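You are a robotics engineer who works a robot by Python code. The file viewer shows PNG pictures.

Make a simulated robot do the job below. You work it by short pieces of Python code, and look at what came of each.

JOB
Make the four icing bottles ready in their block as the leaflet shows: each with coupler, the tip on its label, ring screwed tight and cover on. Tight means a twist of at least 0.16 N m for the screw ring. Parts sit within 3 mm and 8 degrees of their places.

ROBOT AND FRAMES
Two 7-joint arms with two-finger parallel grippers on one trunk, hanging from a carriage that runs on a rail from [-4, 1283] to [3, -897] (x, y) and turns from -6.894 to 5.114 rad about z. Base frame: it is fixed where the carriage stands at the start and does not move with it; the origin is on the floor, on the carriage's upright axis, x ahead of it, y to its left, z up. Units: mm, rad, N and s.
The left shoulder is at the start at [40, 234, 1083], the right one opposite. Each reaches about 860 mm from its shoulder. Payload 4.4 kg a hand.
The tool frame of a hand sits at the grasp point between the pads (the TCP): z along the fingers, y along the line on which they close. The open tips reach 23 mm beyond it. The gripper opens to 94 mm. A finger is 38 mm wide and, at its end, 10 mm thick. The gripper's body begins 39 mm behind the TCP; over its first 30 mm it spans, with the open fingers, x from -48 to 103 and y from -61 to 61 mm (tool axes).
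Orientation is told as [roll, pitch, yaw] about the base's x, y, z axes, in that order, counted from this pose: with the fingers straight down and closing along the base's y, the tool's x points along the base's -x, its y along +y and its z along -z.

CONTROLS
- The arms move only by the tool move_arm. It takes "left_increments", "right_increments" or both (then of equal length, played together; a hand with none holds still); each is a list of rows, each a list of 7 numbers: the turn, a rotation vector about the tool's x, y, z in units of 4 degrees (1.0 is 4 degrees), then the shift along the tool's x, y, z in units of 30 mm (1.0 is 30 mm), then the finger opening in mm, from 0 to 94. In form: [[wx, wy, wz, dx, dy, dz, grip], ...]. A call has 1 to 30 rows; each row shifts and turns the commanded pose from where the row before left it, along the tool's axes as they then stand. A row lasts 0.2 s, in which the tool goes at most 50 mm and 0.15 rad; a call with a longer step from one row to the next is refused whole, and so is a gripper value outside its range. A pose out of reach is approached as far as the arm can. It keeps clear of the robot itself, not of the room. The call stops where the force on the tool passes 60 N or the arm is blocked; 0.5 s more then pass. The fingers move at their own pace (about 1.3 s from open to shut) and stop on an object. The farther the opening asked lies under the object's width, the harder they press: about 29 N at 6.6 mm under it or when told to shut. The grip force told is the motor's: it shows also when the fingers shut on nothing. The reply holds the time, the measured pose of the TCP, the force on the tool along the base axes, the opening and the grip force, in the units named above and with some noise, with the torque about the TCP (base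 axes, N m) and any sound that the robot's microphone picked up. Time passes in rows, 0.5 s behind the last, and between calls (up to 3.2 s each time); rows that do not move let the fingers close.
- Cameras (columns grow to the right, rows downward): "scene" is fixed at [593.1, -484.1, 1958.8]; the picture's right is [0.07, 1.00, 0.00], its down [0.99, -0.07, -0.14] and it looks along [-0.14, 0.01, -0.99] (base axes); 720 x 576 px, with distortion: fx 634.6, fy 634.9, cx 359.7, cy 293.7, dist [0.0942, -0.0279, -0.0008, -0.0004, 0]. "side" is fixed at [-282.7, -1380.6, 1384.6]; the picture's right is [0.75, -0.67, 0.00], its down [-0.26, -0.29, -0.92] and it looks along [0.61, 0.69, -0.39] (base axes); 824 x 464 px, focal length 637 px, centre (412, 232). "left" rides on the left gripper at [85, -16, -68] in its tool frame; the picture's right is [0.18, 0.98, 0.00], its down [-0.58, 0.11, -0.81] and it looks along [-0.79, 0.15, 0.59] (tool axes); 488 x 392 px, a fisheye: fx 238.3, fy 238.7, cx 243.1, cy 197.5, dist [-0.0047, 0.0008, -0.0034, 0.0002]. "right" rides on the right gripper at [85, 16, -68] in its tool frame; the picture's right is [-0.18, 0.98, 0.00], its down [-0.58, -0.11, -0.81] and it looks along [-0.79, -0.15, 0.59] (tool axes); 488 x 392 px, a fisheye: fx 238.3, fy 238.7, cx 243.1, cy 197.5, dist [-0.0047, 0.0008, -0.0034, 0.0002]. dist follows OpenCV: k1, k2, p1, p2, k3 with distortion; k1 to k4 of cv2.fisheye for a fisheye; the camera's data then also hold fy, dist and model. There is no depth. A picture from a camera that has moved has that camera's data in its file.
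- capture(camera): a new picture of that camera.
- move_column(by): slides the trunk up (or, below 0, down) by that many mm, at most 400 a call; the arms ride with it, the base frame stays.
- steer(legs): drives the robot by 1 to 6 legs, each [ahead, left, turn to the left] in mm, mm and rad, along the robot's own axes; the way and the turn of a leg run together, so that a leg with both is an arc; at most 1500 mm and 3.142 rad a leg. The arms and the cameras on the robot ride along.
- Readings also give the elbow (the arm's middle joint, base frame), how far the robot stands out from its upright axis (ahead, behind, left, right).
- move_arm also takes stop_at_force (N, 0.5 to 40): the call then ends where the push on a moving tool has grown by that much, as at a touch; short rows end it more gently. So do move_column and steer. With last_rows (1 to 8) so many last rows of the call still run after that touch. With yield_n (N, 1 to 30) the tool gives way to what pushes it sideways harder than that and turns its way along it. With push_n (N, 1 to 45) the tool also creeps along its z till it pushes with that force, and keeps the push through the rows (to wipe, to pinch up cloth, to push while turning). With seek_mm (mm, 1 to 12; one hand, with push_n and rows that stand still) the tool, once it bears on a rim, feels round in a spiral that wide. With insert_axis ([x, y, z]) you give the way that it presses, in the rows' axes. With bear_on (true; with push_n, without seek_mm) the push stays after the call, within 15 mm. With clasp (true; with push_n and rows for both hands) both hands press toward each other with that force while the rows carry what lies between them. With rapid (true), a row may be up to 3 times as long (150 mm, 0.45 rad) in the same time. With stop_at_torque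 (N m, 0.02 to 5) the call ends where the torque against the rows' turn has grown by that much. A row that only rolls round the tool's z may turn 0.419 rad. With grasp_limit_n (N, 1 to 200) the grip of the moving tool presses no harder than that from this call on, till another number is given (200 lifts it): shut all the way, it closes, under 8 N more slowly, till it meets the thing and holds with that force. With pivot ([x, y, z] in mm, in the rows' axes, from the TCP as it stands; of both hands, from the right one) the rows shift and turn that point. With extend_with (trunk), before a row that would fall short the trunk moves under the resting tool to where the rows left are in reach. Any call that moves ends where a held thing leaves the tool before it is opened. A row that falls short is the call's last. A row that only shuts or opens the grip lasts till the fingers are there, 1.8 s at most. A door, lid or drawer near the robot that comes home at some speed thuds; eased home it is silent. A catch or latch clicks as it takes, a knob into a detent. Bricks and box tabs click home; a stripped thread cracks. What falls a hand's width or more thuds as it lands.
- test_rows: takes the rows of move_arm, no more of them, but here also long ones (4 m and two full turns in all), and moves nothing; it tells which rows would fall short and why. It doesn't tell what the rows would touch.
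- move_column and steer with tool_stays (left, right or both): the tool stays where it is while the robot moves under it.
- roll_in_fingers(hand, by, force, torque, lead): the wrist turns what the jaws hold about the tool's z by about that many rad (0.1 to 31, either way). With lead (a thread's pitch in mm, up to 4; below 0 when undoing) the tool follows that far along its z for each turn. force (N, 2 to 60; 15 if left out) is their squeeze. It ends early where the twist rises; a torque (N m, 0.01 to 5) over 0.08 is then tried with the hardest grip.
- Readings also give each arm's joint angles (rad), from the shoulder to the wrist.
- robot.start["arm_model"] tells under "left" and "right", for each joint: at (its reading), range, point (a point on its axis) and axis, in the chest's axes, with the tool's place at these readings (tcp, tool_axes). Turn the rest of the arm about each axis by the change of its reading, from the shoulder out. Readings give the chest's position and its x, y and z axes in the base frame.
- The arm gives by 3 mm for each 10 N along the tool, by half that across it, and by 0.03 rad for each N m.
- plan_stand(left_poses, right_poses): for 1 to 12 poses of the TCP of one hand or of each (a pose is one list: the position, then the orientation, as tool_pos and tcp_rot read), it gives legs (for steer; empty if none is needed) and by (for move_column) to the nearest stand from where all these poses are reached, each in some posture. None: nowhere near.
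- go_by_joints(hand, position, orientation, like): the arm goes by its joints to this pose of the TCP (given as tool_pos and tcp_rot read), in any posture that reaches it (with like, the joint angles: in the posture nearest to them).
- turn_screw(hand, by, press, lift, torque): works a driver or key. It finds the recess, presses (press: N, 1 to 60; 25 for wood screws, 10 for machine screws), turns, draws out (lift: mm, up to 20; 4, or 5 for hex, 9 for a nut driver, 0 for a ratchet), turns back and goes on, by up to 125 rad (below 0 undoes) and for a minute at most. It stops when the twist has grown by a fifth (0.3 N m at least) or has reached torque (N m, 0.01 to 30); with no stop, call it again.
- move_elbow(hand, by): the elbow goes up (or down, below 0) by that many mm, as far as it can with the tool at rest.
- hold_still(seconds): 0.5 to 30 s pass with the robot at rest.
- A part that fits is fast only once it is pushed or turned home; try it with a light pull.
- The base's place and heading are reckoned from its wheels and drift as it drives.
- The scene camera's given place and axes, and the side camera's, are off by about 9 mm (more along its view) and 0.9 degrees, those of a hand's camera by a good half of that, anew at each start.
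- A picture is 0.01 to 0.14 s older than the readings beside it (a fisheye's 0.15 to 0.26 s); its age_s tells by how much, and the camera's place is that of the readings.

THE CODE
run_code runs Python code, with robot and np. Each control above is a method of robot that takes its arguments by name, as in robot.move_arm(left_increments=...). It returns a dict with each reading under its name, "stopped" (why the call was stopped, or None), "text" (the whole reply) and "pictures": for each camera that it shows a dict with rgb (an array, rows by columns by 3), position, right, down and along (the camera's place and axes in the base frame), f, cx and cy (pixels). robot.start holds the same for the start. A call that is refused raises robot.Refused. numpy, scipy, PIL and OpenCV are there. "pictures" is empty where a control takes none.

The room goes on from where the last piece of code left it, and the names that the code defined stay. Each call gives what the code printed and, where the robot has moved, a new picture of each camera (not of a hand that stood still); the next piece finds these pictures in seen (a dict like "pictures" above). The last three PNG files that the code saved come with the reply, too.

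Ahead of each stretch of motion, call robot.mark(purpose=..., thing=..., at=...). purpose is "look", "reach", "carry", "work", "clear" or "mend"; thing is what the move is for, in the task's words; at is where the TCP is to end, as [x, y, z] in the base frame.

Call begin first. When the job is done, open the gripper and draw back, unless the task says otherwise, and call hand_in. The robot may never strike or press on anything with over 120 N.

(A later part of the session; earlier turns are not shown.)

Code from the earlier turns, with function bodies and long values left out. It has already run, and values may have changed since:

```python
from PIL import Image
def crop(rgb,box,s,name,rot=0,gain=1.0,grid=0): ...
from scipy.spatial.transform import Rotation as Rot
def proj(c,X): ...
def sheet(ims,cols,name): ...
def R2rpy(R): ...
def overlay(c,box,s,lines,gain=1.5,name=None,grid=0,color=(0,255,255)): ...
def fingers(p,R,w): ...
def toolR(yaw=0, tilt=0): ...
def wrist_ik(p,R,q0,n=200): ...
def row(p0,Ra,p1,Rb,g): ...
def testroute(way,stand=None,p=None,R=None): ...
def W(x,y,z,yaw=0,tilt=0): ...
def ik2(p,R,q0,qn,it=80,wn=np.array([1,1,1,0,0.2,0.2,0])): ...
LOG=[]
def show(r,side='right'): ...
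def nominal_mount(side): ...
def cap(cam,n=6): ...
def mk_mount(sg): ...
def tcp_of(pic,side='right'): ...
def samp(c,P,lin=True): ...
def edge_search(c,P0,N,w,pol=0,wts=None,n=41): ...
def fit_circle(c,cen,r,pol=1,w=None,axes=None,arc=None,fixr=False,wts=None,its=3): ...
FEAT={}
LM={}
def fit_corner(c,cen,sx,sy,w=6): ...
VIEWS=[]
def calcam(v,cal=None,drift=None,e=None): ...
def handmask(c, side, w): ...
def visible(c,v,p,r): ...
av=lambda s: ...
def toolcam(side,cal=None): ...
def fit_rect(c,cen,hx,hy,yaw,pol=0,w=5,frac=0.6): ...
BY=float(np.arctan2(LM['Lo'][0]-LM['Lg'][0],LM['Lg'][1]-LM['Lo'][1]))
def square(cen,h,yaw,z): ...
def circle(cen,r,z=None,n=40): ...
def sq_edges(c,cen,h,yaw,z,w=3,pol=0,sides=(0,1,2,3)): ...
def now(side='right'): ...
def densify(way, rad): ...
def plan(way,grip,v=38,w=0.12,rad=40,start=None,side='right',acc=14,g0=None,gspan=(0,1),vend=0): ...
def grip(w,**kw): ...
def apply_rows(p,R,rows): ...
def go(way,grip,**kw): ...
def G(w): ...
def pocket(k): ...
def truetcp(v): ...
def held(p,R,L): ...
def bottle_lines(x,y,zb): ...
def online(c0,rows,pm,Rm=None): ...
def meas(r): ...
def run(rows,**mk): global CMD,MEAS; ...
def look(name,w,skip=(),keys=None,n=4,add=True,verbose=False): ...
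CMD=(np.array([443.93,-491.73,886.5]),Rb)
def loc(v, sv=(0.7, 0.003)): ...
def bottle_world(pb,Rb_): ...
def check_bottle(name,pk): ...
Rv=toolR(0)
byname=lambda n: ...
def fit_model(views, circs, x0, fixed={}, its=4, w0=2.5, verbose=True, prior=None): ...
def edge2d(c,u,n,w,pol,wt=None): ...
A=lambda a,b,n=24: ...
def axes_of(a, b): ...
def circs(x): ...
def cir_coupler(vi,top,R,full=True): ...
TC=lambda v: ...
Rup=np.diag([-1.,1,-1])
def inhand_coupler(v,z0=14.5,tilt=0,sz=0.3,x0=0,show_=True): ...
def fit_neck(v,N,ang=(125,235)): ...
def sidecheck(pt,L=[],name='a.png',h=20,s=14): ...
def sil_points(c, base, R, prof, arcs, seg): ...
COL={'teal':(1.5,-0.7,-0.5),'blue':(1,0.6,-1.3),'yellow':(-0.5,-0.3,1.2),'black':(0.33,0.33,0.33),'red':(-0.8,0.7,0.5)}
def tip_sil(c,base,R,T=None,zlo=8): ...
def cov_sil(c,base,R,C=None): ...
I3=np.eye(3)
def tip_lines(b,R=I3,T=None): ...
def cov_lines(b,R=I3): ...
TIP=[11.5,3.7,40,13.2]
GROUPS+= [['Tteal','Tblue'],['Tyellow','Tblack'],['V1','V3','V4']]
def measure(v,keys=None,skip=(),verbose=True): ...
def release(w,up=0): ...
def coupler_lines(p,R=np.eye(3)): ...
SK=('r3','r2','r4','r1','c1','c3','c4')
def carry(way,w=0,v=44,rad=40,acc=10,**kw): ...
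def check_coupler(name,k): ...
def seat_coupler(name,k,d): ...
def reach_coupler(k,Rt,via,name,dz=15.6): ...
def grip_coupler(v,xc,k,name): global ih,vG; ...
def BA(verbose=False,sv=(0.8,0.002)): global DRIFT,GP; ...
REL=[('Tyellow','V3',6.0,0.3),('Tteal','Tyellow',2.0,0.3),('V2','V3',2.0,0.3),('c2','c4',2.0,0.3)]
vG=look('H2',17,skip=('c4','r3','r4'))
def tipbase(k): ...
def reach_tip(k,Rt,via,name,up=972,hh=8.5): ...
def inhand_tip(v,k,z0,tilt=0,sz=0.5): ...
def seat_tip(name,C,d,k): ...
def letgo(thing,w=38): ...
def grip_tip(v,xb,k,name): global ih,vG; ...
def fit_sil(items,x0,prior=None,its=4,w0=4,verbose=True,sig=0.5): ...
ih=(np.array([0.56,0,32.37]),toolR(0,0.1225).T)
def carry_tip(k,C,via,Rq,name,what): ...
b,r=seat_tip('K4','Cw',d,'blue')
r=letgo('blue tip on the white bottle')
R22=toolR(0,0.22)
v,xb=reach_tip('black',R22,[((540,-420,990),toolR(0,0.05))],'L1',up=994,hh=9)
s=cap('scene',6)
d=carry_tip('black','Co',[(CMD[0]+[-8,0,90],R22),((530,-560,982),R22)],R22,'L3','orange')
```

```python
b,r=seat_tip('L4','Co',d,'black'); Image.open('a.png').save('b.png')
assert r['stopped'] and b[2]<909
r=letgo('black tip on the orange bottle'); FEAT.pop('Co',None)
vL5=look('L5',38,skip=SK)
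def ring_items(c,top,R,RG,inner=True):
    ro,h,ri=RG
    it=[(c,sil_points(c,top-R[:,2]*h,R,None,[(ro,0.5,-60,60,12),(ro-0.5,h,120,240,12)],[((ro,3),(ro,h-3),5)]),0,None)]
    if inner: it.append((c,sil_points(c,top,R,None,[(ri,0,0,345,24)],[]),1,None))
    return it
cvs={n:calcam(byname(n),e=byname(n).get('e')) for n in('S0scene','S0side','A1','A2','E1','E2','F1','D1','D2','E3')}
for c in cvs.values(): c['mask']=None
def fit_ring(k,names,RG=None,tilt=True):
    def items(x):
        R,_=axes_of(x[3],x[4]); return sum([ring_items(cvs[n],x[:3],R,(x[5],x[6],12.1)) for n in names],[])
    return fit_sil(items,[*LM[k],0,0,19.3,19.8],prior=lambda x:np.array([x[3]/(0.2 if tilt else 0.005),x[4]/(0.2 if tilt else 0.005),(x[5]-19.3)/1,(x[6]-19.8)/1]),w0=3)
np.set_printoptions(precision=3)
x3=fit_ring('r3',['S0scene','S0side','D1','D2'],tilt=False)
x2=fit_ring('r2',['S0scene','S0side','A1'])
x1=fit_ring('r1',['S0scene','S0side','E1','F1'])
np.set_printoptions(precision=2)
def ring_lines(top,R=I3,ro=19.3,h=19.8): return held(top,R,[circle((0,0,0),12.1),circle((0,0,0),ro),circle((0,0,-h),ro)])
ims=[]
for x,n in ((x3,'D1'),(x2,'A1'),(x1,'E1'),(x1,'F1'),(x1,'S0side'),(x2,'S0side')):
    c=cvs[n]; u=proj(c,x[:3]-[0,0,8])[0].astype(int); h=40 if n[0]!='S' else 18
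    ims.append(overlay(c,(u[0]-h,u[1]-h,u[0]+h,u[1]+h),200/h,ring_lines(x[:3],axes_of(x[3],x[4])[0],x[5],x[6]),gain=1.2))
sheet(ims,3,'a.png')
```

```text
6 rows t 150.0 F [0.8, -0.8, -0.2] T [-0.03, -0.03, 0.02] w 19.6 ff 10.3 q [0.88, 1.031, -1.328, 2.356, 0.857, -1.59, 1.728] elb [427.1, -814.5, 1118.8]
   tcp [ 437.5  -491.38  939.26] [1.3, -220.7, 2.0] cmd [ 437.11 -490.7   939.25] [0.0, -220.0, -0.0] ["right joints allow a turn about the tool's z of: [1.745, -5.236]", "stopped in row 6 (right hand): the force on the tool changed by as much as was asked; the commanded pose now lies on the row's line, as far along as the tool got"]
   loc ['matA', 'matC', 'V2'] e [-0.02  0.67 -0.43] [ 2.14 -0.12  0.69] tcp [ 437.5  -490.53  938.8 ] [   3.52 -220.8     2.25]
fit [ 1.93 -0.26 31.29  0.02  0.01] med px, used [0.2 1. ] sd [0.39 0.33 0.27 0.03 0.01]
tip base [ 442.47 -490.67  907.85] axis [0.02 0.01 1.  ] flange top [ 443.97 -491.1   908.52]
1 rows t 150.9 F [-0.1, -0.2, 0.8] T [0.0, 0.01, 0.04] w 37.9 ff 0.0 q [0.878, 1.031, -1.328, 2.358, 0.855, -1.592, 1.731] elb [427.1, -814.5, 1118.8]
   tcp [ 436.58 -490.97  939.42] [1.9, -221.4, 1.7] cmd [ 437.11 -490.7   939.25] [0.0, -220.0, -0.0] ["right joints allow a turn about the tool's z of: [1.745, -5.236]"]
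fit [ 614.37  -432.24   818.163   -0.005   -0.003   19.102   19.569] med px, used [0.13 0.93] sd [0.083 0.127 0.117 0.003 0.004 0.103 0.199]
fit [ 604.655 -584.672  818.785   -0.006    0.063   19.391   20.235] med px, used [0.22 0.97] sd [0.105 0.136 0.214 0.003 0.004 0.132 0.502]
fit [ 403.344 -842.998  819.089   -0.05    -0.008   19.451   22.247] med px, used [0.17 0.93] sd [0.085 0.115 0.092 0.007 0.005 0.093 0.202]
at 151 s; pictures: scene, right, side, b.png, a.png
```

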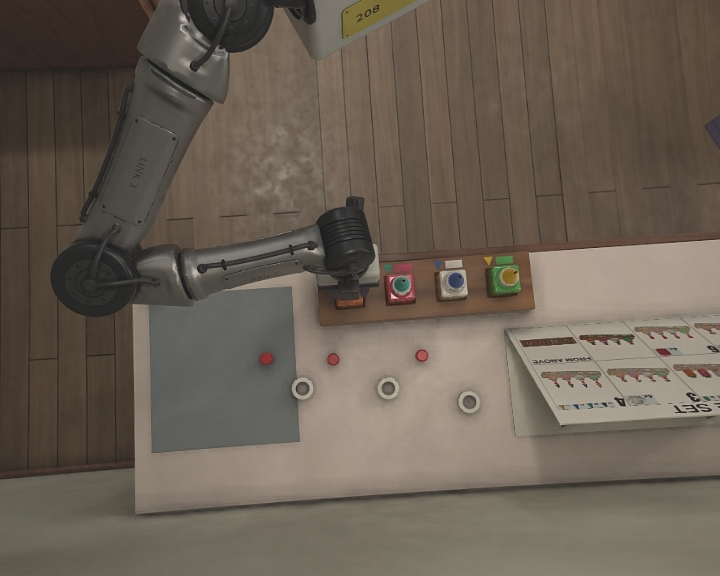

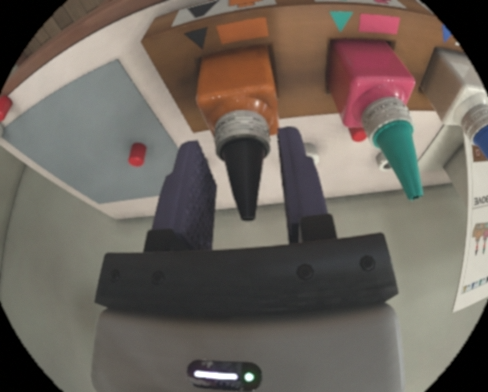

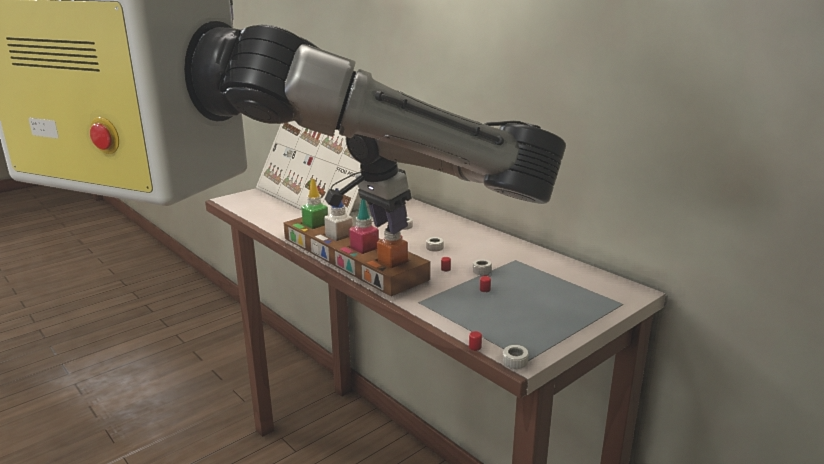

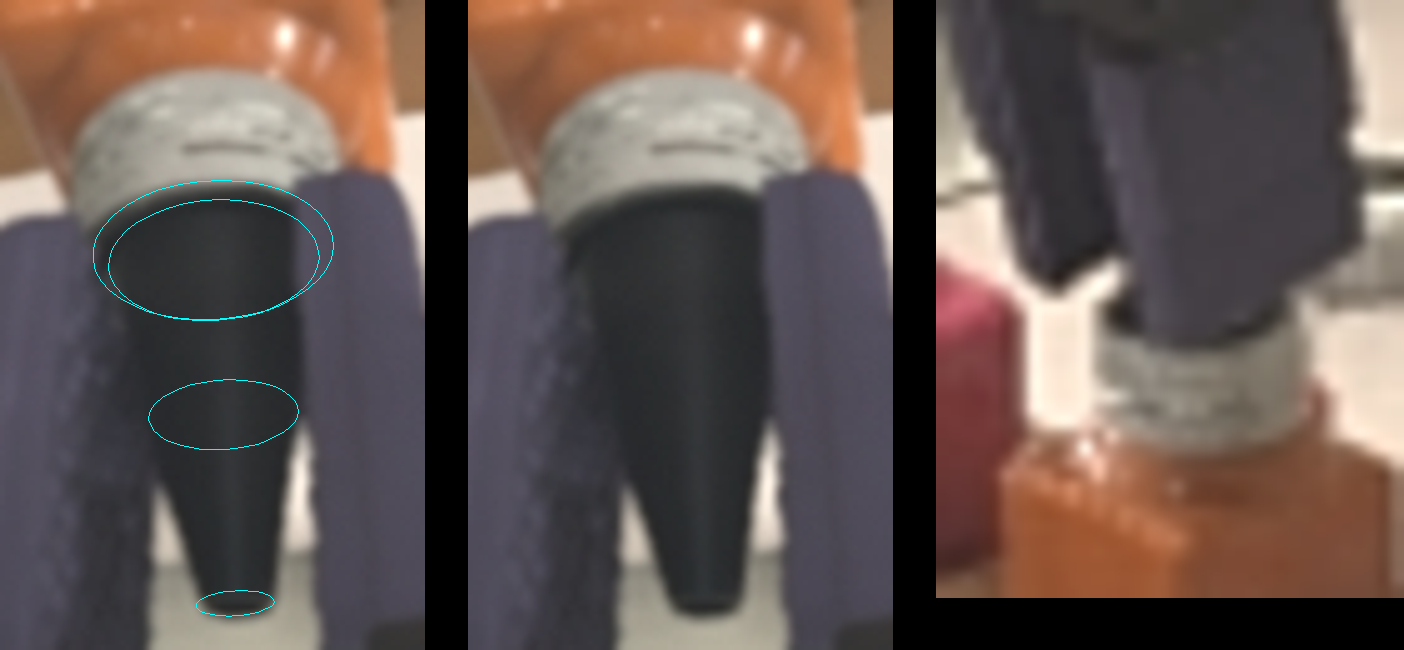

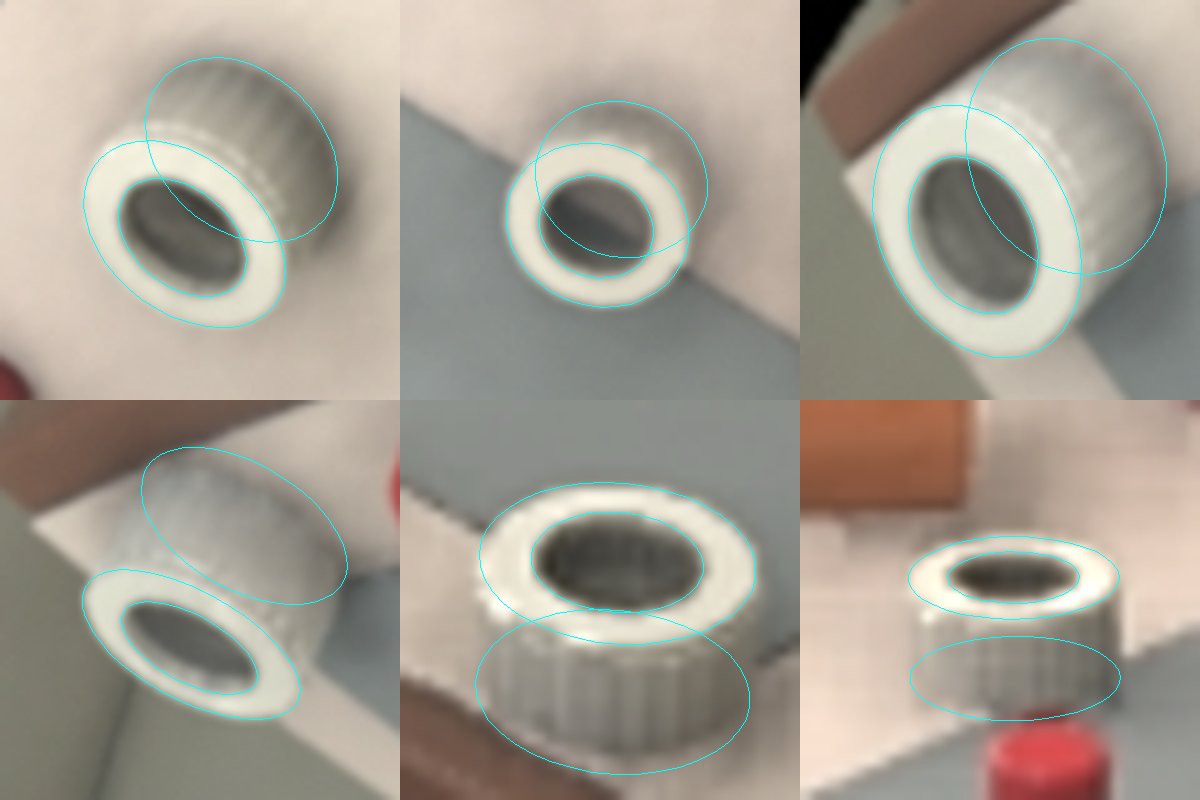

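```python
RINGS={'r3':(np.array([614.3,-432.4,818.1]),I3),'r4':(np.array([*LM['r4'][:2],818.1]),I3),'r2':(np.array([604.65,-584.6,818.9]),axes_of(0,0.063)[0]),'r1':(np.array([403.35,-843.0,819.0]),axes_of(-0.056,-0.005)[0])}
RO,RH,RI=19.2,19.6,12.1
def yawof(R): return float(np.arctan2(-R[1,0],-R[0,0]))
def ring_fit(c,top0,R0_,sz=0.4,st=0.005,outer=((-50,50),(130,230))):
    def RR(x): return Rot.from_rotvec([x[3],x[4],0]).as_matrix()@R0_
    def items(x):
        R=RR(x)
        return [(c,sil_points(c,x[:3],R,None,[(RI,0,0,345,36)],[]),1,None),(c,sil_points(c,x[:3],R,None,[(RO-0.4,0,*outer[1],14)],[]),0,None)]
    x=fit_sil(items,[*top0,0,0],prior=lambda x:np.array([(x[2]-top0[2])/sz,x[3]/st,x[4]/st]),w0=4)
    return x[:3],RR(x)
def reach_ring(k,yaw0,yaw,via,name,up=995,w=54):
    top,Rr=RINGS[k]; Rt=Rr@toolR(yaw); tp=top+Rr[:,2]*7.6-[0,0.3,0]
    robot.mark(purpose='reach',thing='screw ring',at=[*map(float,tp)])
    pts=[np.array([*CMD[0][:2],up])]+[np.array(a,float) for a in via]+[tp+Rr[:,2]*45]
    Ls=np.r_[0,np.cumsum([np.linalg.norm(pts[i+1]-pts[i]) for i in range(len(pts)-1)])]
    way=[(pts[0],CMD[1])]+[(pts[i],Rr@toolR(yaw0+(yaw-yaw0)*Ls[i]/Ls[-1])) for i in range(1,len(pts))]+[(tp,Rt)]
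    r=carry(way,w=w,rad=[25]+[70]*len(via)+[25],v=44,gspan=(0.25,0.6),g0=LOG[-1]['right_grip_width'])
    v=look(name,w,verbose=True,skip=(k,)); p,R=loc(v); c=calcam(v,e=v['e']); c['mask']=None
    t,Rw=ring_fit(c,top,Rr); print('ring',top,'seen',t,'in tool',R.T@(t-p))
    overlay(c,(185,105,305,225),6,ring_lines(t,Rw,RO,RH),gain=1.2,name='a.png')
    return v,t
def carry(way,w=0,v=44,rad=40,acc=10,**kw):
    rows=plan(way,w,start=CMD,v=v,rad=rad,acc=acc,w=0.14,**kw)+[G(w)]
    assert len(rows)<=30,len(rows)
    t=robot.test_rows(right_increments=rows)['text']
    assert t.startswith('every row'),t
    return run(rows)
v,xr=reach_ring('r3',0,2.0,[(540,-462,975)],'M1')
```

```text
22 rows t 155.7 F [-0.7, 1.0, -1.0] T [0.0, 0.0, 0.01] w 54.3 ff 0.0 q [1.033, 0.721, -1.468, 1.421, 1.203, -1.267, -0.815] elb [472.2, -707.9, 1097.7]
   tcp [ 613.79 -432.09  825.81] [3.0, 1.2, 1997.7] cmd [ 614.3 -432.7  825.7] [0.0, 0.0, 2000.0] ["right joints allow a turn about the tool's z of: [4.887, -2.269]"]
   loc [] e [0. 0. 0.] [0. 0. 0.] tcp [ 613.79 -432.09  825.81] [   2.97    1.23 1997.73]
fit [ 613.77 -429.97  817.85   -0.     -0.  ] med px, used [0.21 0.96] sd [0.12 0.33 0.29 0.   0.  ]
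ring [ 614.3 -432.4  818.1] seen [ 613.77 -429.97  817.85] in tool [-1.95 -0.88  7.96]
at 156 s; pictures: scene, right, side, a.png
```

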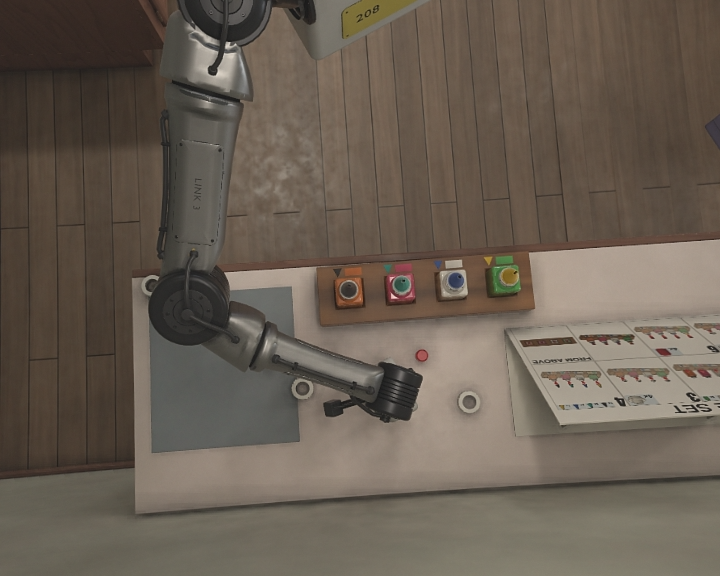

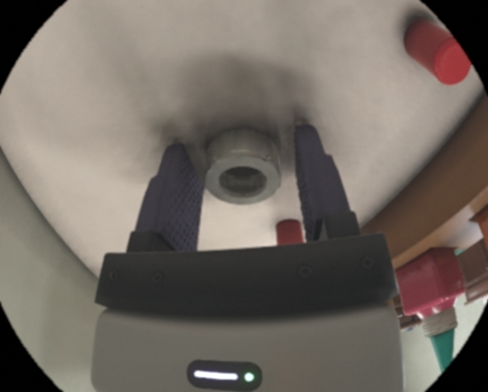

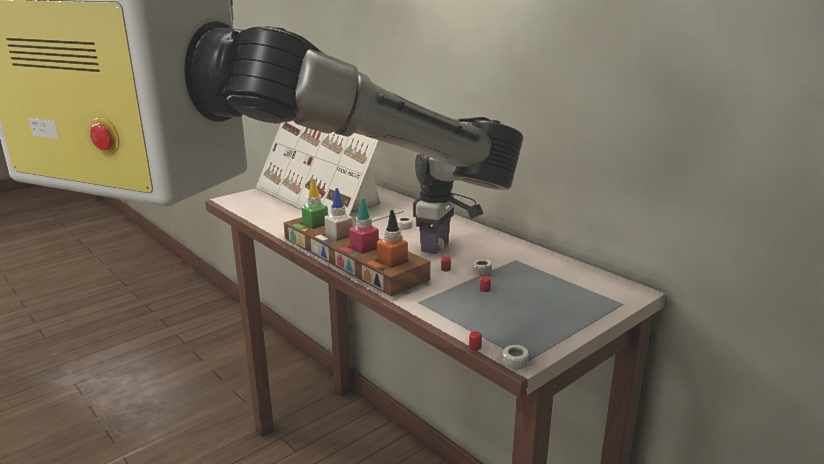

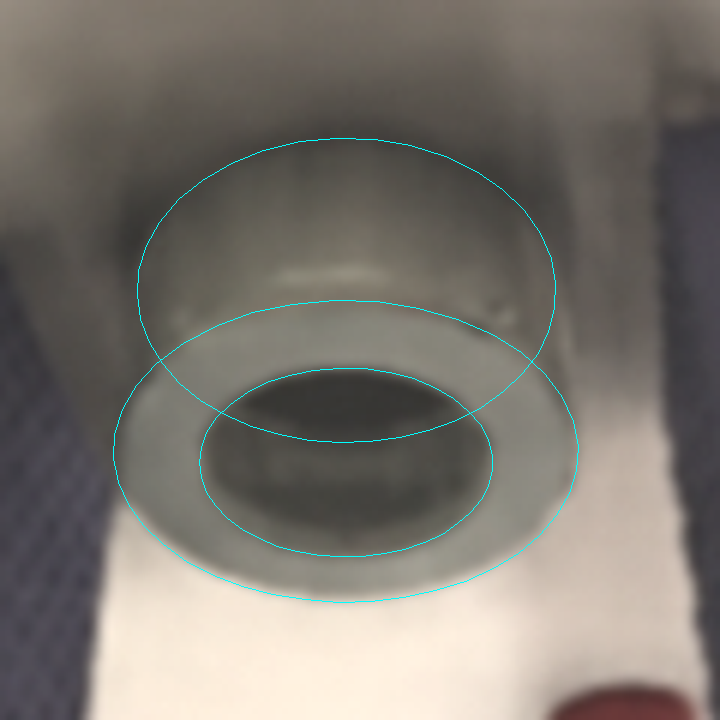

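```python
vM1=v; c=calcam(v); c['mask']=None
t,Rw=ring_fit(c,RINGS['r3'][0],I3,sz=5); p,R=v['tcp']; print('free z',t,R.T@(t-p))
x=fit_sil(lambda x:[(c,cov_sil(c,np.array([x[0],x[1],LM['V3'][2]-12]),I3),1,COL['red'])],LM['V3'][:2],w0=5); print(x-LM['V3'][:2])
v['obs']['V3']=proj(c,[x[0],x[1],LM['V3'][2]])[0]; v['obs']['r3']=proj(c,t)[0]
p,R=loc(v); print(R.T@(LM['r3']-p),LM['r3'])
c=calcam(v,e=v['e']); c['mask']=None
t,Rw=ring_fit(c,RINGS['r3'][0],I3,sz=0.4); print(t,R.T@(t-p))
s=cap('side',6); L=fingers(p,R,54.3)+ring_lines(RINGS['r3'][0],I3,RO,RH)
sheet([overlay(calcam(s),(412,210,460,262),14,L,gain=1.5),crop(s['rgb'],(412,210,460,262),14,None,gain=1.5)],2,'a.png')
```

```text
fit [ 613.66 -429.59  817.51   -0.     -0.  ] med px, used [0.21 0.96] sd [0.15 0.48 0.41 0.   0.  ]
free z [ 613.66 -429.59  817.51] [-2.34 -0.94  8.3 ]
fit [ 556.39 -524.65] med px, used [0.21 0.94] sd [0.1  0.07]
[-0.64  2.61]
   loc ['V3', 'r3'] e [ 0.51 -2.42  0.04] [-0.53 -0.94  1.38] tcp [ 614.24 -434.58  825.79] [   2.34    2.1  1999.11]
[-1.84 -0.85  7.85] [ 614.24 -432.58  817.93]
fit [ 614.23 -432.47  817.82   -0.     -0.  ] med px, used [0.21 0.96] sd [0.12 0.33 0.29 0.   0.  ]
[ 614.23 -432.47  817.82] [-1.95 -0.88  7.96]
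at 156 s; pictures: a.png
```

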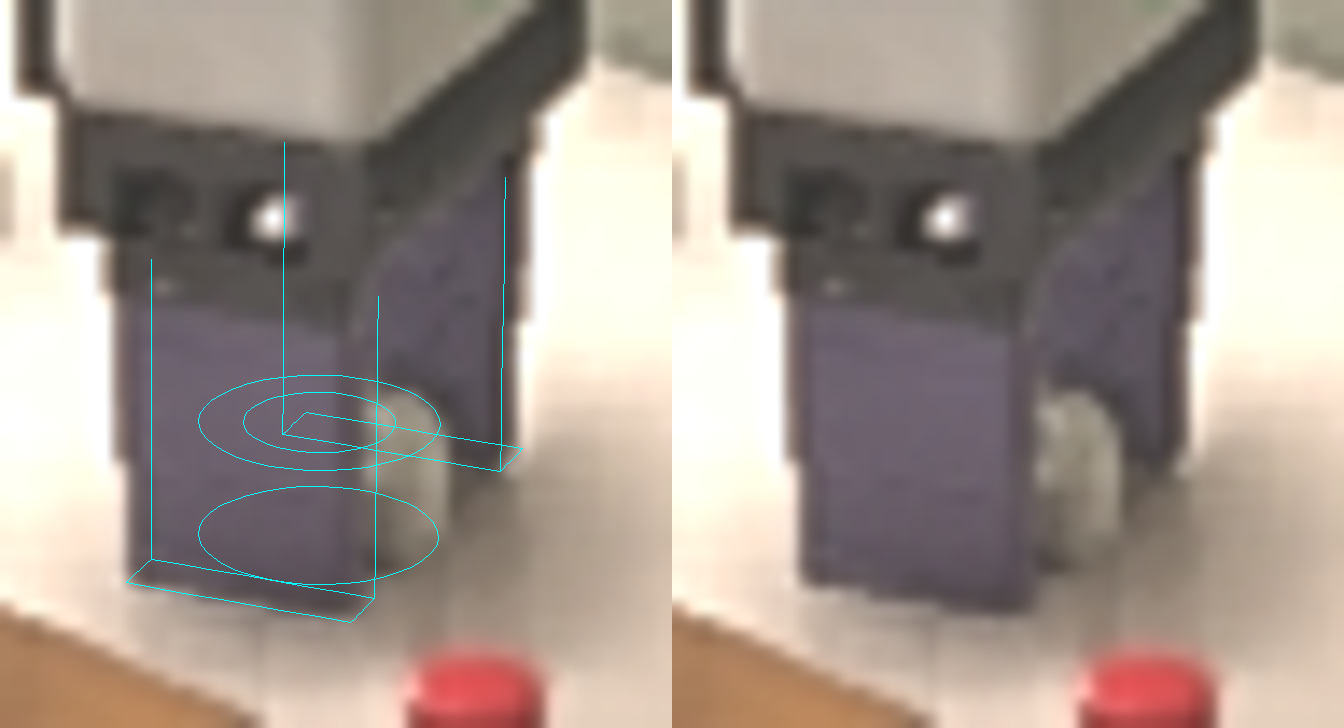

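```python
def inhand_ring(v,z0,sz=0.3,name=None):
    tc=TC(v); tc['mask']=None
    def RR(x): return Rot.from_rotvec([x[3],x[4],0]).as_matrix()@Rup
    def items(x):
        R=RR(x)
        return [(tc,sil_points(tc,x[:3],R,None,[(RI,0,0,345,36)],[]),1,None),(tc,sil_points(tc,x[:3],R,None,[(RO-0.4,0,150,215,14)],[]),0,None)]
    x=fit_sil(items,[0,0,z0,0,0],prior=lambda x:np.array([(x[2]-z0)/sz,x[3]/0.01,x[4]/0.02]),w0=5)
    if name: overlay(tc,(185,105,305,225),6,ring_lines(x[:3],RR(x),RO,RH),gain=1.3,name=name)
    return x[:3],RR(x)
def grip_ring(t0,k,name,F=10):
    global ih,vG
    r=run([row(*CMD,CMD[0]+CMD[1]@[t0[0],t0[1],0],CMD[1],48),G(0)],grasp_limit_n=F)
    assert 34<r['right_grip_width']<41
    vG=look(name,r['right_grip_width'],skip=(k,),add=False); FEAT.pop(k,None)
    ih=inhand_ring(vG,t0[2],name='b.png')
grip_ring([-1.8,-0.9,7.96],'r3','M2')
```

```text
2 rows t 157.6 F [0.4, 0.5, 0.2] T [0.01, 0.01, 0.0] w 37.8 ff 8.0 q [1.033, 0.717, -1.468, 1.417, 1.203, -1.267, -0.813] elb [471.0, -704.5, 1097.6]
   tcp [ 613.42 -430.55  826.3 ] [3.4, 1.9, 1996.8] cmd [ 614.37 -430.69  825.7 ] [0.0, 0.0, 2000.0] ["right joints allow a turn about the tool's z of: [4.887, -2.269]"]
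fit [-0.75 -0.28  8.01 -0.    0.  ] med px, used [0.17 0.9 ] sd [0.32 0.11 0.28 0.01 0.01]
at 158 s; pictures: scene, right, side, b.png
```

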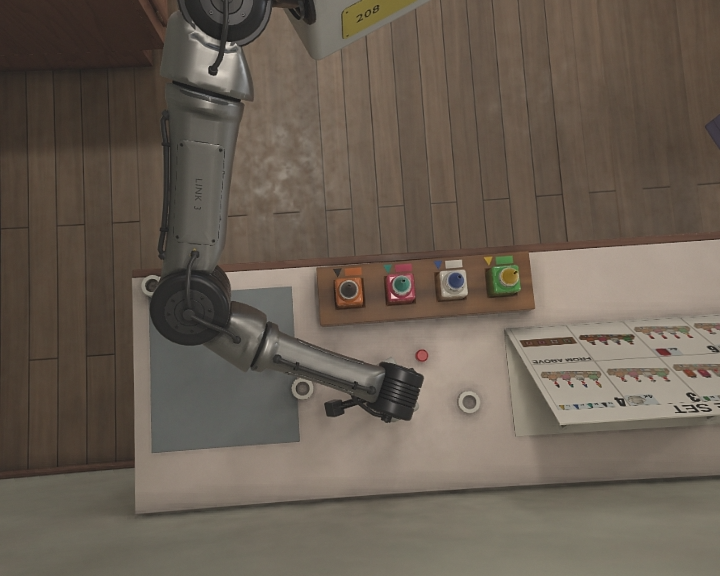

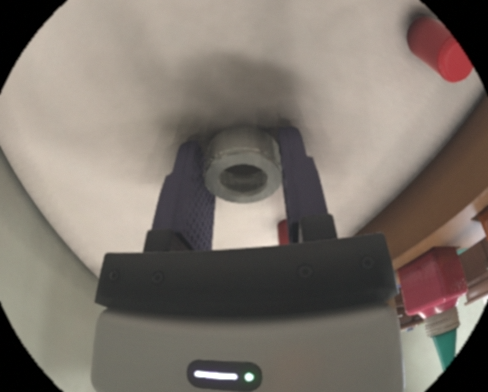

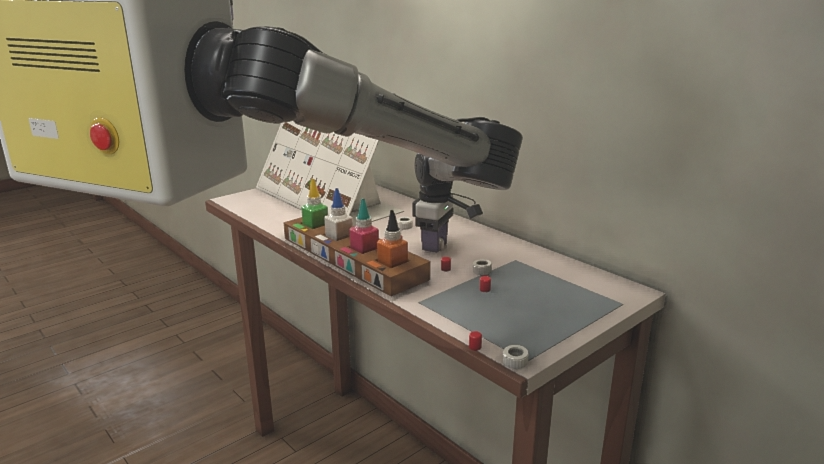

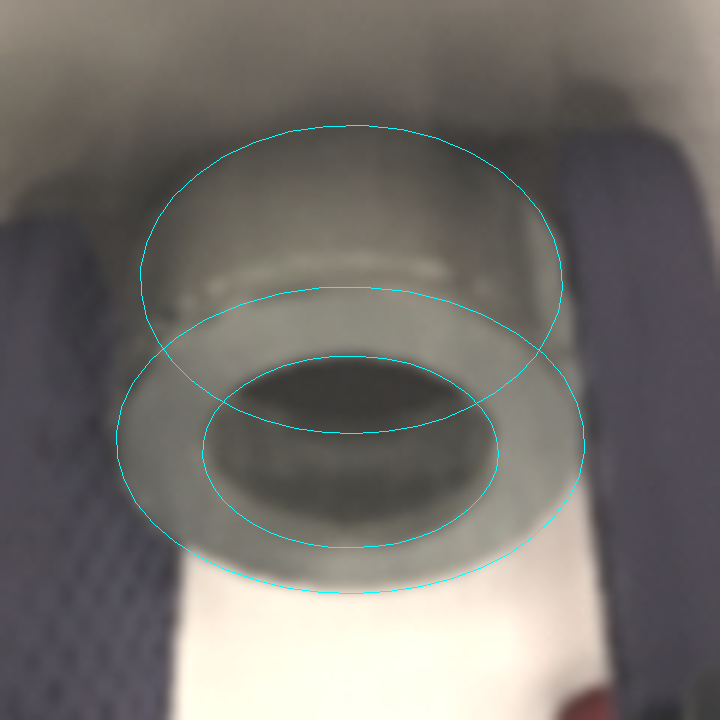

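```python
TK={'g':'yellow','w':'blue','p':'teal','o':'black'}
for k in TK: LM['S'+k]=np.array([*LM['C'+k][:2],907.4+18]); FEAT['S'+k]=('tip',TK[k])
GROUPS.append(['Sg','Sw','Sp','So'])
s=cap('side',8); s['name']='S5side'; measure(s,keys=['Sg','Sw','Sp','So']); VIEWS.append(s)
s=cap('scene',8); s['name']='S5scene'; measure(s,keys=['Sg','Sw','Sp','So']); VIEWS.append(s)
for n,ks in (('K3',['Sg','Sp']),('L3',['Sp']),('L5',['Sp']),('J3',['Sp'])):
    vv=byname(n); old=vv['obs']; print(n); measure(vv,keys=ks); vv['obs'].update(old)
vv=byname('S5scene'); vv['obs']={}   # from straight above the cones' outlines are too vague
for k in TK: REL.append(('S'+k,'N'+k,20.2,0.7))
import copy
keep={k:LM['S'+k].copy() for k in TK}
BA()
for k in TK: print(k,LM['S'+k],LM['C'+k],LM['N'+k])
```

```text
Sg [0.71 3.49] [0.37 0.95] 
    Sw [0.37 2.04] [0.12 1.  ] 
    Sp [0.47 1.35] [0.16 1.  ] 
    So [2.88 1.53] [0.17 1.  ] 
    Sg [-0.9 -0.1] [0.3 1. ] 
    Sw [-2.2   1.41] [0.35 1.  ] 
    Sp [-2.74  2.34] [0.23 1.  ] 
    So [-0.34  1.21] [0.29 0.81] 
K3
    Sg [-0.   -0.04] [0.19 0.98] 
    Sp [-0.1  -0.58] [0.1 1. ] 
L3
    Sp [0.01 0.29] [0.13 1.  ] 
L5
    Sp [2.17 1.21] [0.42 1.  ] 
J3
    Sp [-0.14 -1.18] [0.18 1.  ] 
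g [ 439.79 -221.51  926.26] [ 440.15 -221.22  919.55] [ 439.57 -220.78  905.69]
w [ 441.72 -310.34  926.2 ] [ 441.97 -311.32  919.53] [ 441.19 -310.4   905.65]
p [ 441.49 -402.35  926.32] [ 442.01 -402.23  919.39] [ 442.45 -401.5   905.67]
o [ 445.72 -490.13  926.2 ] [ 443.4  -490.93  919.54] [ 443.86 -490.95  905.59]
at 158 s; pictures: none, as the robot has not moved
```

```python
byname('S5side')['obs'].pop('So',None); byname('L5')['obs'].pop('Sp',None); LM['So'][:2]=LM['Co'][:2]
def carry_ring(k,yaw0,yaw,via,name,what,zh=941):
    C=np.r_[(LM['C'+k][:2]+LM['N'+k][:2])/2,0]; Rq=toolR(yaw); off=Rq@ih[0]; tq=np.array([C[0]-off[0],C[1]-off[1],zh+ih[0][2]-8])
    robot.mark(purpose='carry',thing='screw ring over the tip onto the '+what+' bottle',at=[*map(float,tq[:2]),925])
    pts=[CMD[0]+[0,0,60]]+[np.array(a,float) for a in via]+[np.array([*tq[:2],1000])]
    Ls=np.r_[0,np.cumsum([np.linalg.norm(pts[i+1]-pts[i]) for i in range(len(pts)-1)])]+40
    way=[(pts[i],toolR(yaw0+(yaw-0.15-yaw0)*Ls[i]/Ls[-1])) for i in range(len(pts))]+[(tq,Rq)]
    r=carry(way,rad=[40]+[60]*len(via)+[14],v=40,acc=9)
    return check_ring(k,name)
def check_ring(k,name,add=True):
    v=look(name,38,verbose=True,skip=SK+('S'+k,),add=add); p,R=loc(v); c=calcam(v,e=v['e']); c['mask']=None
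    C=np.r_[(LM['C'+k][:2]+LM['N'+k][:2])/2,LM['N'+k][2]+2.2]
    t,Rw=inhand_ring(v,ih[0][2]); top=p+R@ih[0]; Rw=R@ih[1]; print('ring top',top,'axis',Rw[:,2],'bottle axis',C)
    r0,r1,h,rf=TIP; rr=lambda z:r0+(r1-r0)*z/h; zl=min(max(top[2]-C[2]+7,8),32)
    x=fit_sil(lambda x:[(c,sil_points(c,np.array([x[0],x[1],C[2]]),I3,None,[(r1,h,140,220,5)],[((rr(zl),zl),(rr(38),38),8)]),1,COL[TK[k]])],C[:2],w0=5); print('tip seen at',x)
    L=ring_lines(top,Rw,RO,RH)+tip_lines(C)+[circle(C,15.5),circle(C-[0,0,15],16)]
    sheet([overlay(c,(185,85,305,250),4,L,gain=1.3),crop(v['rgb'],(185,85,305,250),4,None,gain=1.3,grid=10),sidecheck(C+[0,0,5],L,h=20,s=13)],3,'a.png')
    return v,C-top
v,d=carry_ring('w',2.0,4.35,[(545,-385,995)],'M3','white')
```

```text
23 rows t 162.5 F [0.1, -0.1, 0.1] T [0.03, -0.01, 0.01] w 37.8 ff 8.7 q [1.278, 0.546, -1.634, 1.918, 1.264, -1.457, -2.499] elb [502.1, -632.2, 1149.1]
   tcp [ 442.21 -309.45  940.47] [-4.2, -2.6, -1938.2] cmd [ 442.11 -310.27  941.01] [0.0, 0.0, -1933.2] ["right joints allow a turn about the tool's z of: [5.76, -0.524]"]
    Lw [-1.11  1.96] [ 7.2 13.7] 0.71 REJ
    matB [-1.06  1.83] 0 0.1 
    V3 [-1.06  0.71] [0.23 1.  ] 
    V4 [-0.5   0.74] [0.15 1.  ] 
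   loc ['matB', 'V3', 'V4'] e [ 0.19 -0.31  0.03] [-1.02 -1.15  0.44] tcp [ 442.52 -309.85  940.52] [   -2.75    -3.19 -1937.76]
fit [-0.65 -0.35  8.    0.    0.  ] med px, used [0.28 0.68] sd [0.32 0.11 0.28 0.01 0.01]
ring top [ 441.96 -310.46  932.51] axis [0. 0. 1.] bottle axis [ 441.58 -310.86  907.85]
fit [ 439.98 -312.28] med px, used [0.16 1.  ] sd [0.14 0.2 ]
tip seen at [ 439.98 -312.28]
at 163 s; pictures: scene, right, side, a.png
```

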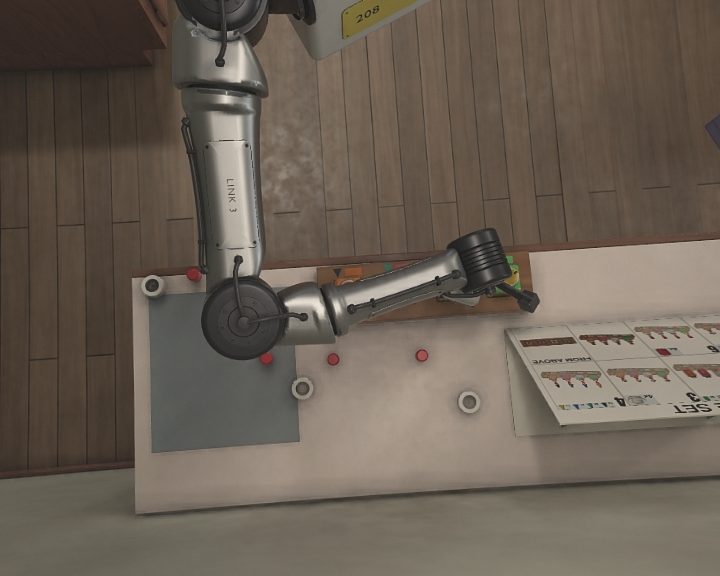

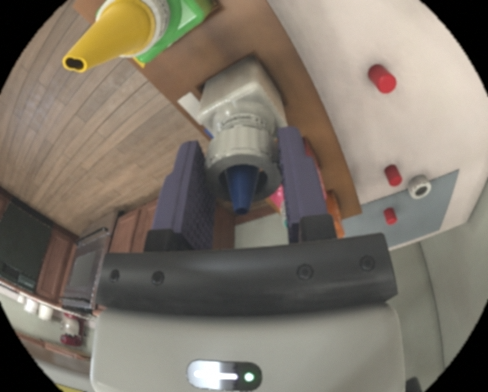

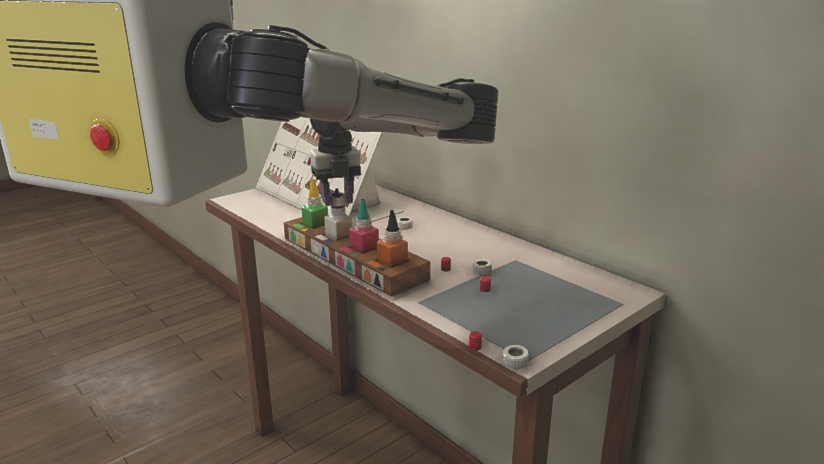

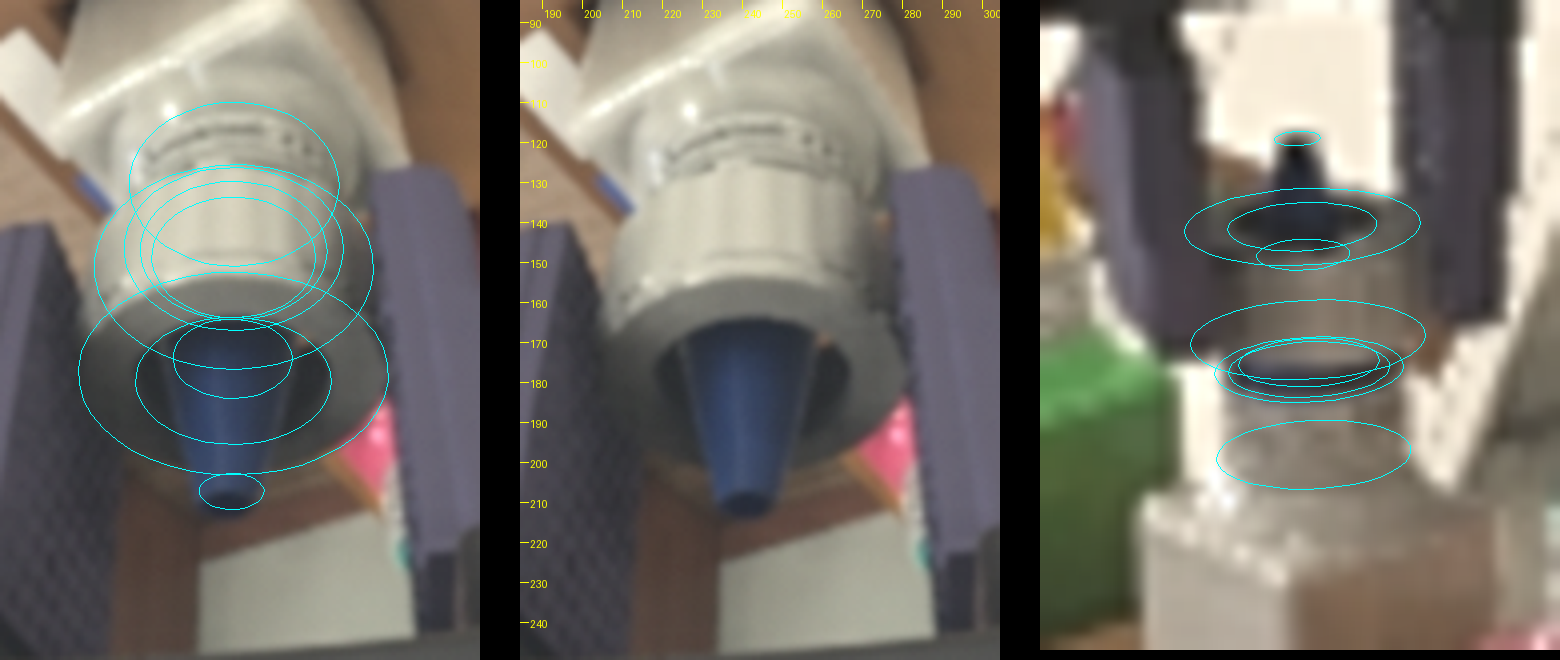

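```python
vM3=v
def seg(P0,P1,N,n=14):
    P=np.linspace(P0,P1,n); T=(np.array(P1,float)-P0); T/=np.linalg.norm(T); return P,np.tile(np.array(N,float),(n,1)),np.tile(T,(n,1))
print(LM['blk1'],LM['blk2'],LM['blk3'],LM['blk4'])
c=calcam(v,e=v['e']); c['mask']=None
x=fit_sil(lambda x:[(c,sil_points(c,np.array([x[0],x[1],LM['Sg'][2]-18]),I3,None,[],[((9.9,8),(4.5,36),14)]),1,COL['yellow'])],LM['Sg'][:2],w0=6); print(x,LM['Sg'])
B=[LM[k] for k in('blk1','blk2','blk3','blk4','blk1')]
def bsq(k,z,h=23): return square(LM['N'+k],h,BY,z)
L=[B]+tip_lines(LM['Sg']-[0,0,18])+[bsq('w',882),bsq('w',843),circle(LM['Nw']-[0,0,13],15.5),circle(LM['Nw']-[0,0,23],21),bsq('g',882)]+[square(LM['Lw'],7.5,BY,LM['Lw'][2])]
overlay(c,(50,0,400,240),4.4,L,gain=1.3,name='a.png')
vv=byname('K3'); overlay(calcam(vv,e=vv['e']),(150,0,440,200),4.4,L,gain=1.2,name='b.png')
```

```text
[ 392.67 -546.52  842.23] [ 497.61 -544.37  842.13] [ 489.84 -165.76  842.12] [ 388.15 -167.19  842.11]
fit [ 437.76 -221.66] med px, used [0.18 0.93] sd [0.32 0.08]
[ 437.76 -221.66] [ 439.79 -221.51  926.26]
at 163 s; pictures: a.png, b.png
```

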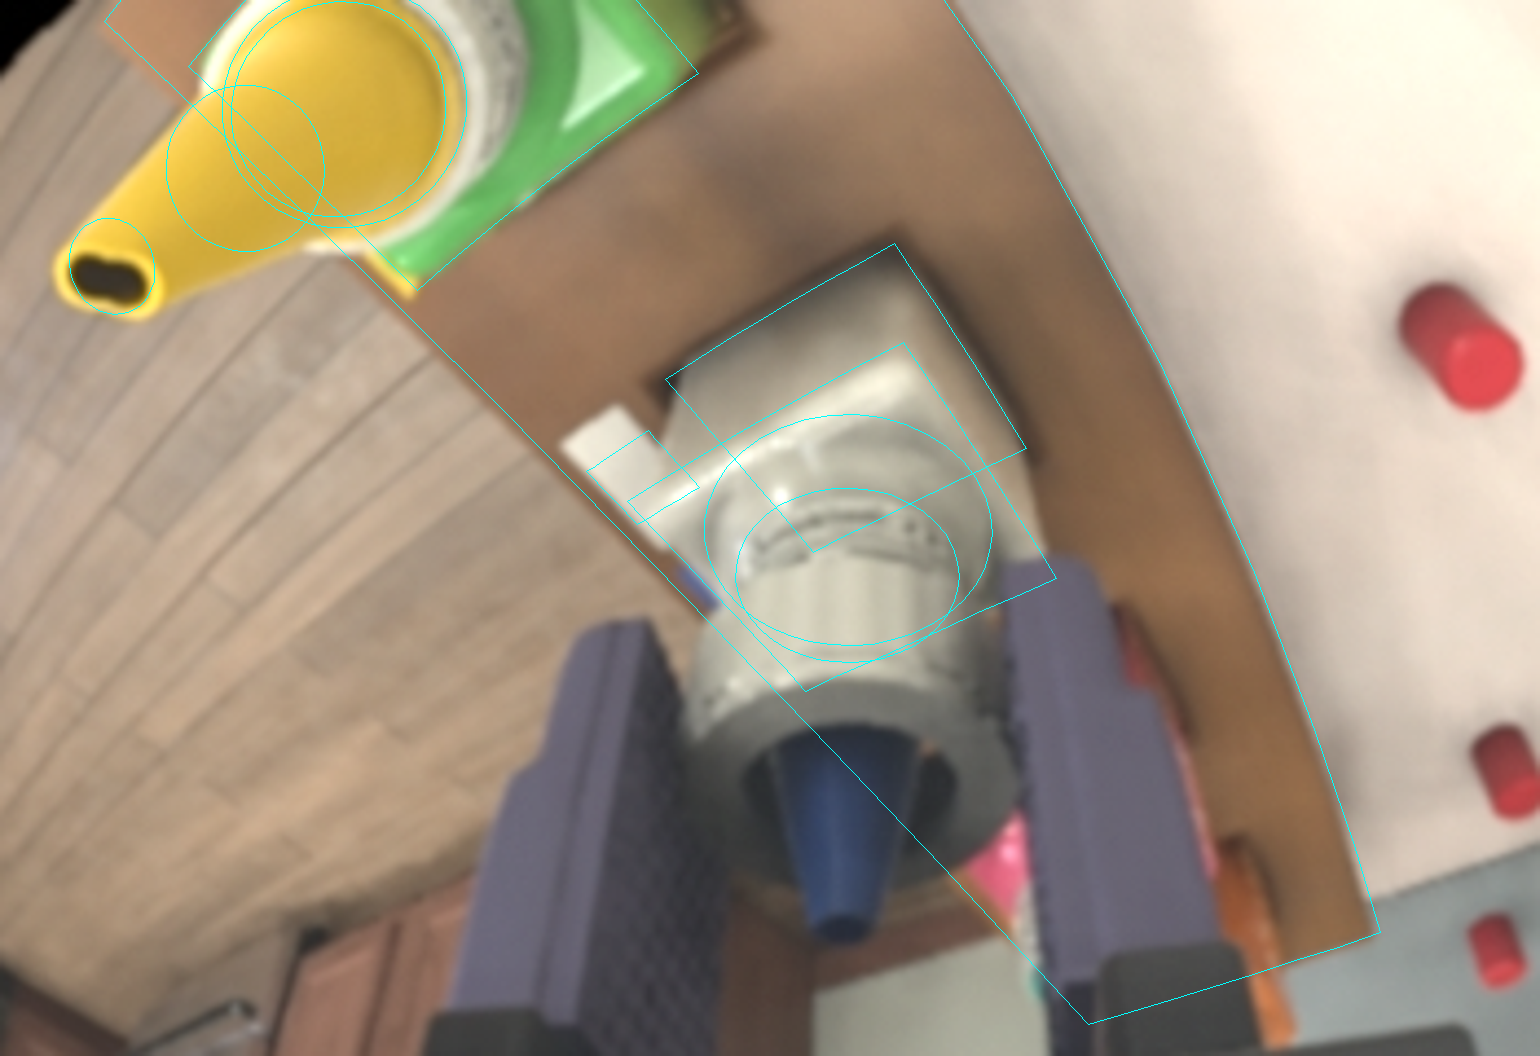

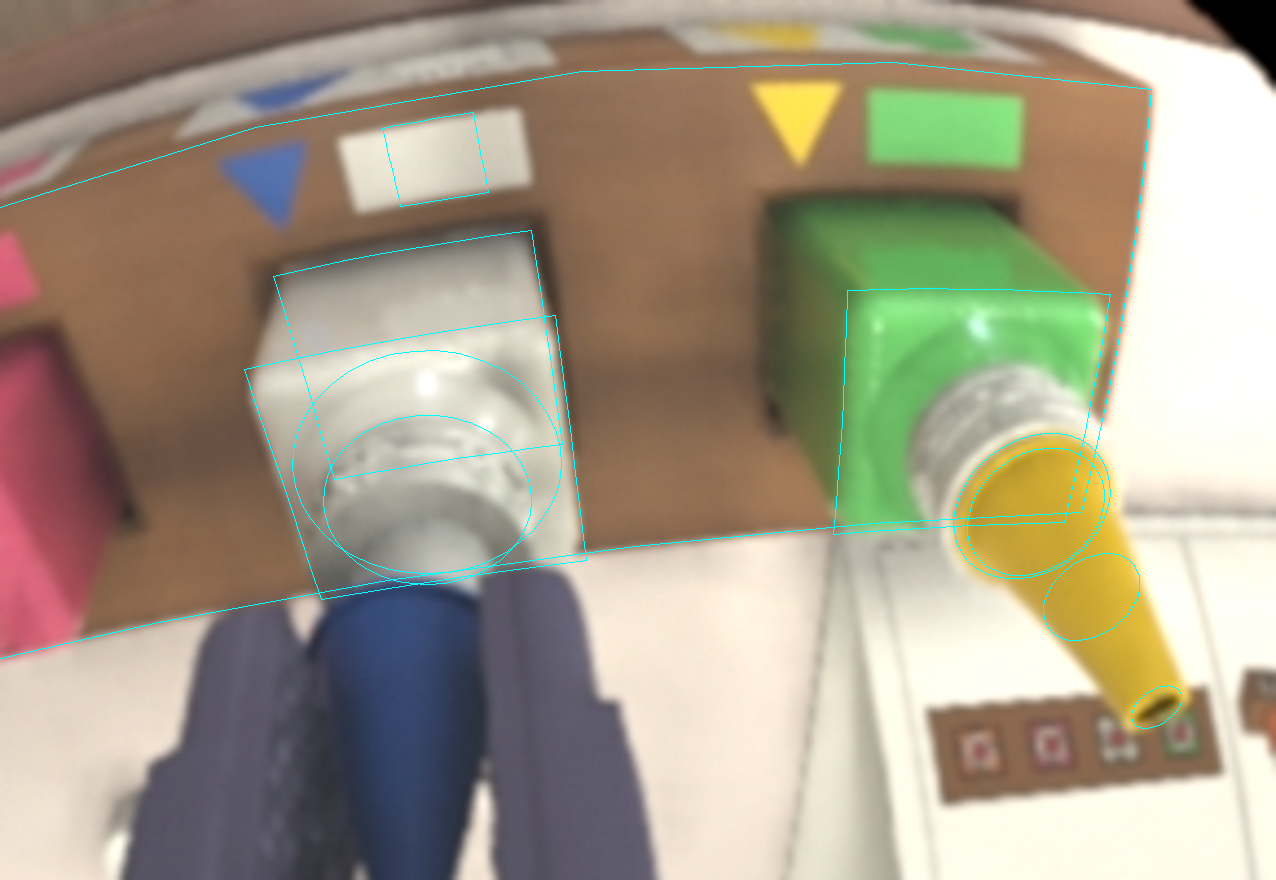

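```python
c0=CMD[0]+[-1.2,-1.0,0]
r=go([(c0+[0,0,-3],CMD[1]),(c0+[0,0,-24],CMD[1])],0,v=4,acc=4,rad=1,stop_at_force=4)
v,d=check_ring('w','M4',add=False)
```

```text
7 rows t 164.1 F [-1.1, 0.0, 0.7] T [-0.01, -0.02, 0.01] w 37.7 ff 8.5 q [1.26, 0.546, -1.644, 1.913, 1.243, -1.442, -2.508] elb [496.3, -631.0, 1143.0]
   tcp [ 440.52 -311.18  929.84] [-2.2, -2.5, -1929.7] cmd [ 440.91 -311.27  929.87] [0.0, 0.0, -1933.2] ["right joints allow a turn about the tool's z of: [5.76, -0.524]", "stopped in row 5 (right hand): the force on the tool changed by as much as was asked; the commanded pose now lies on the row's line, as far along as the tool got"]
    Lg [0.08 1.29] [ 6.9 17.5] 1.46 REJ
    matB [-0.11  0.02] 0 0.1 
    matC [-0.17 -0.48] 0 0.1 
    V3 [-0.74 -0.86] [0.18 1.  ] 
    V4 [-0.38  0.05] [0.11 1.  ] 
   loc ['matB', 'matC', 'V3', 'V4'] e [ 0.28 -0.15 -0.15] [ 0.43 -0.93  0.04] tcp [ 440.86 -311.31  929.61] [   -1.46    -1.72 -1929.69]
fit [-0.64 -0.19  7.96 -0.   -0.  ] med px, used [0.2  0.54] sd [0.32 0.11 0.28 0.01 0.01]
ring top [ 440.32 -311.92  921.61] axis [ 0. -0.  1.] bottle axis [ 441.58 -310.86  907.85]
fit [ 439.14 -312.58] med px, used [0.35 1.  ] sd [0.15 0.21]
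tip seen at [ 439.14 -312.58]
at 164 s; pictures: scene, right, side, a.png
```

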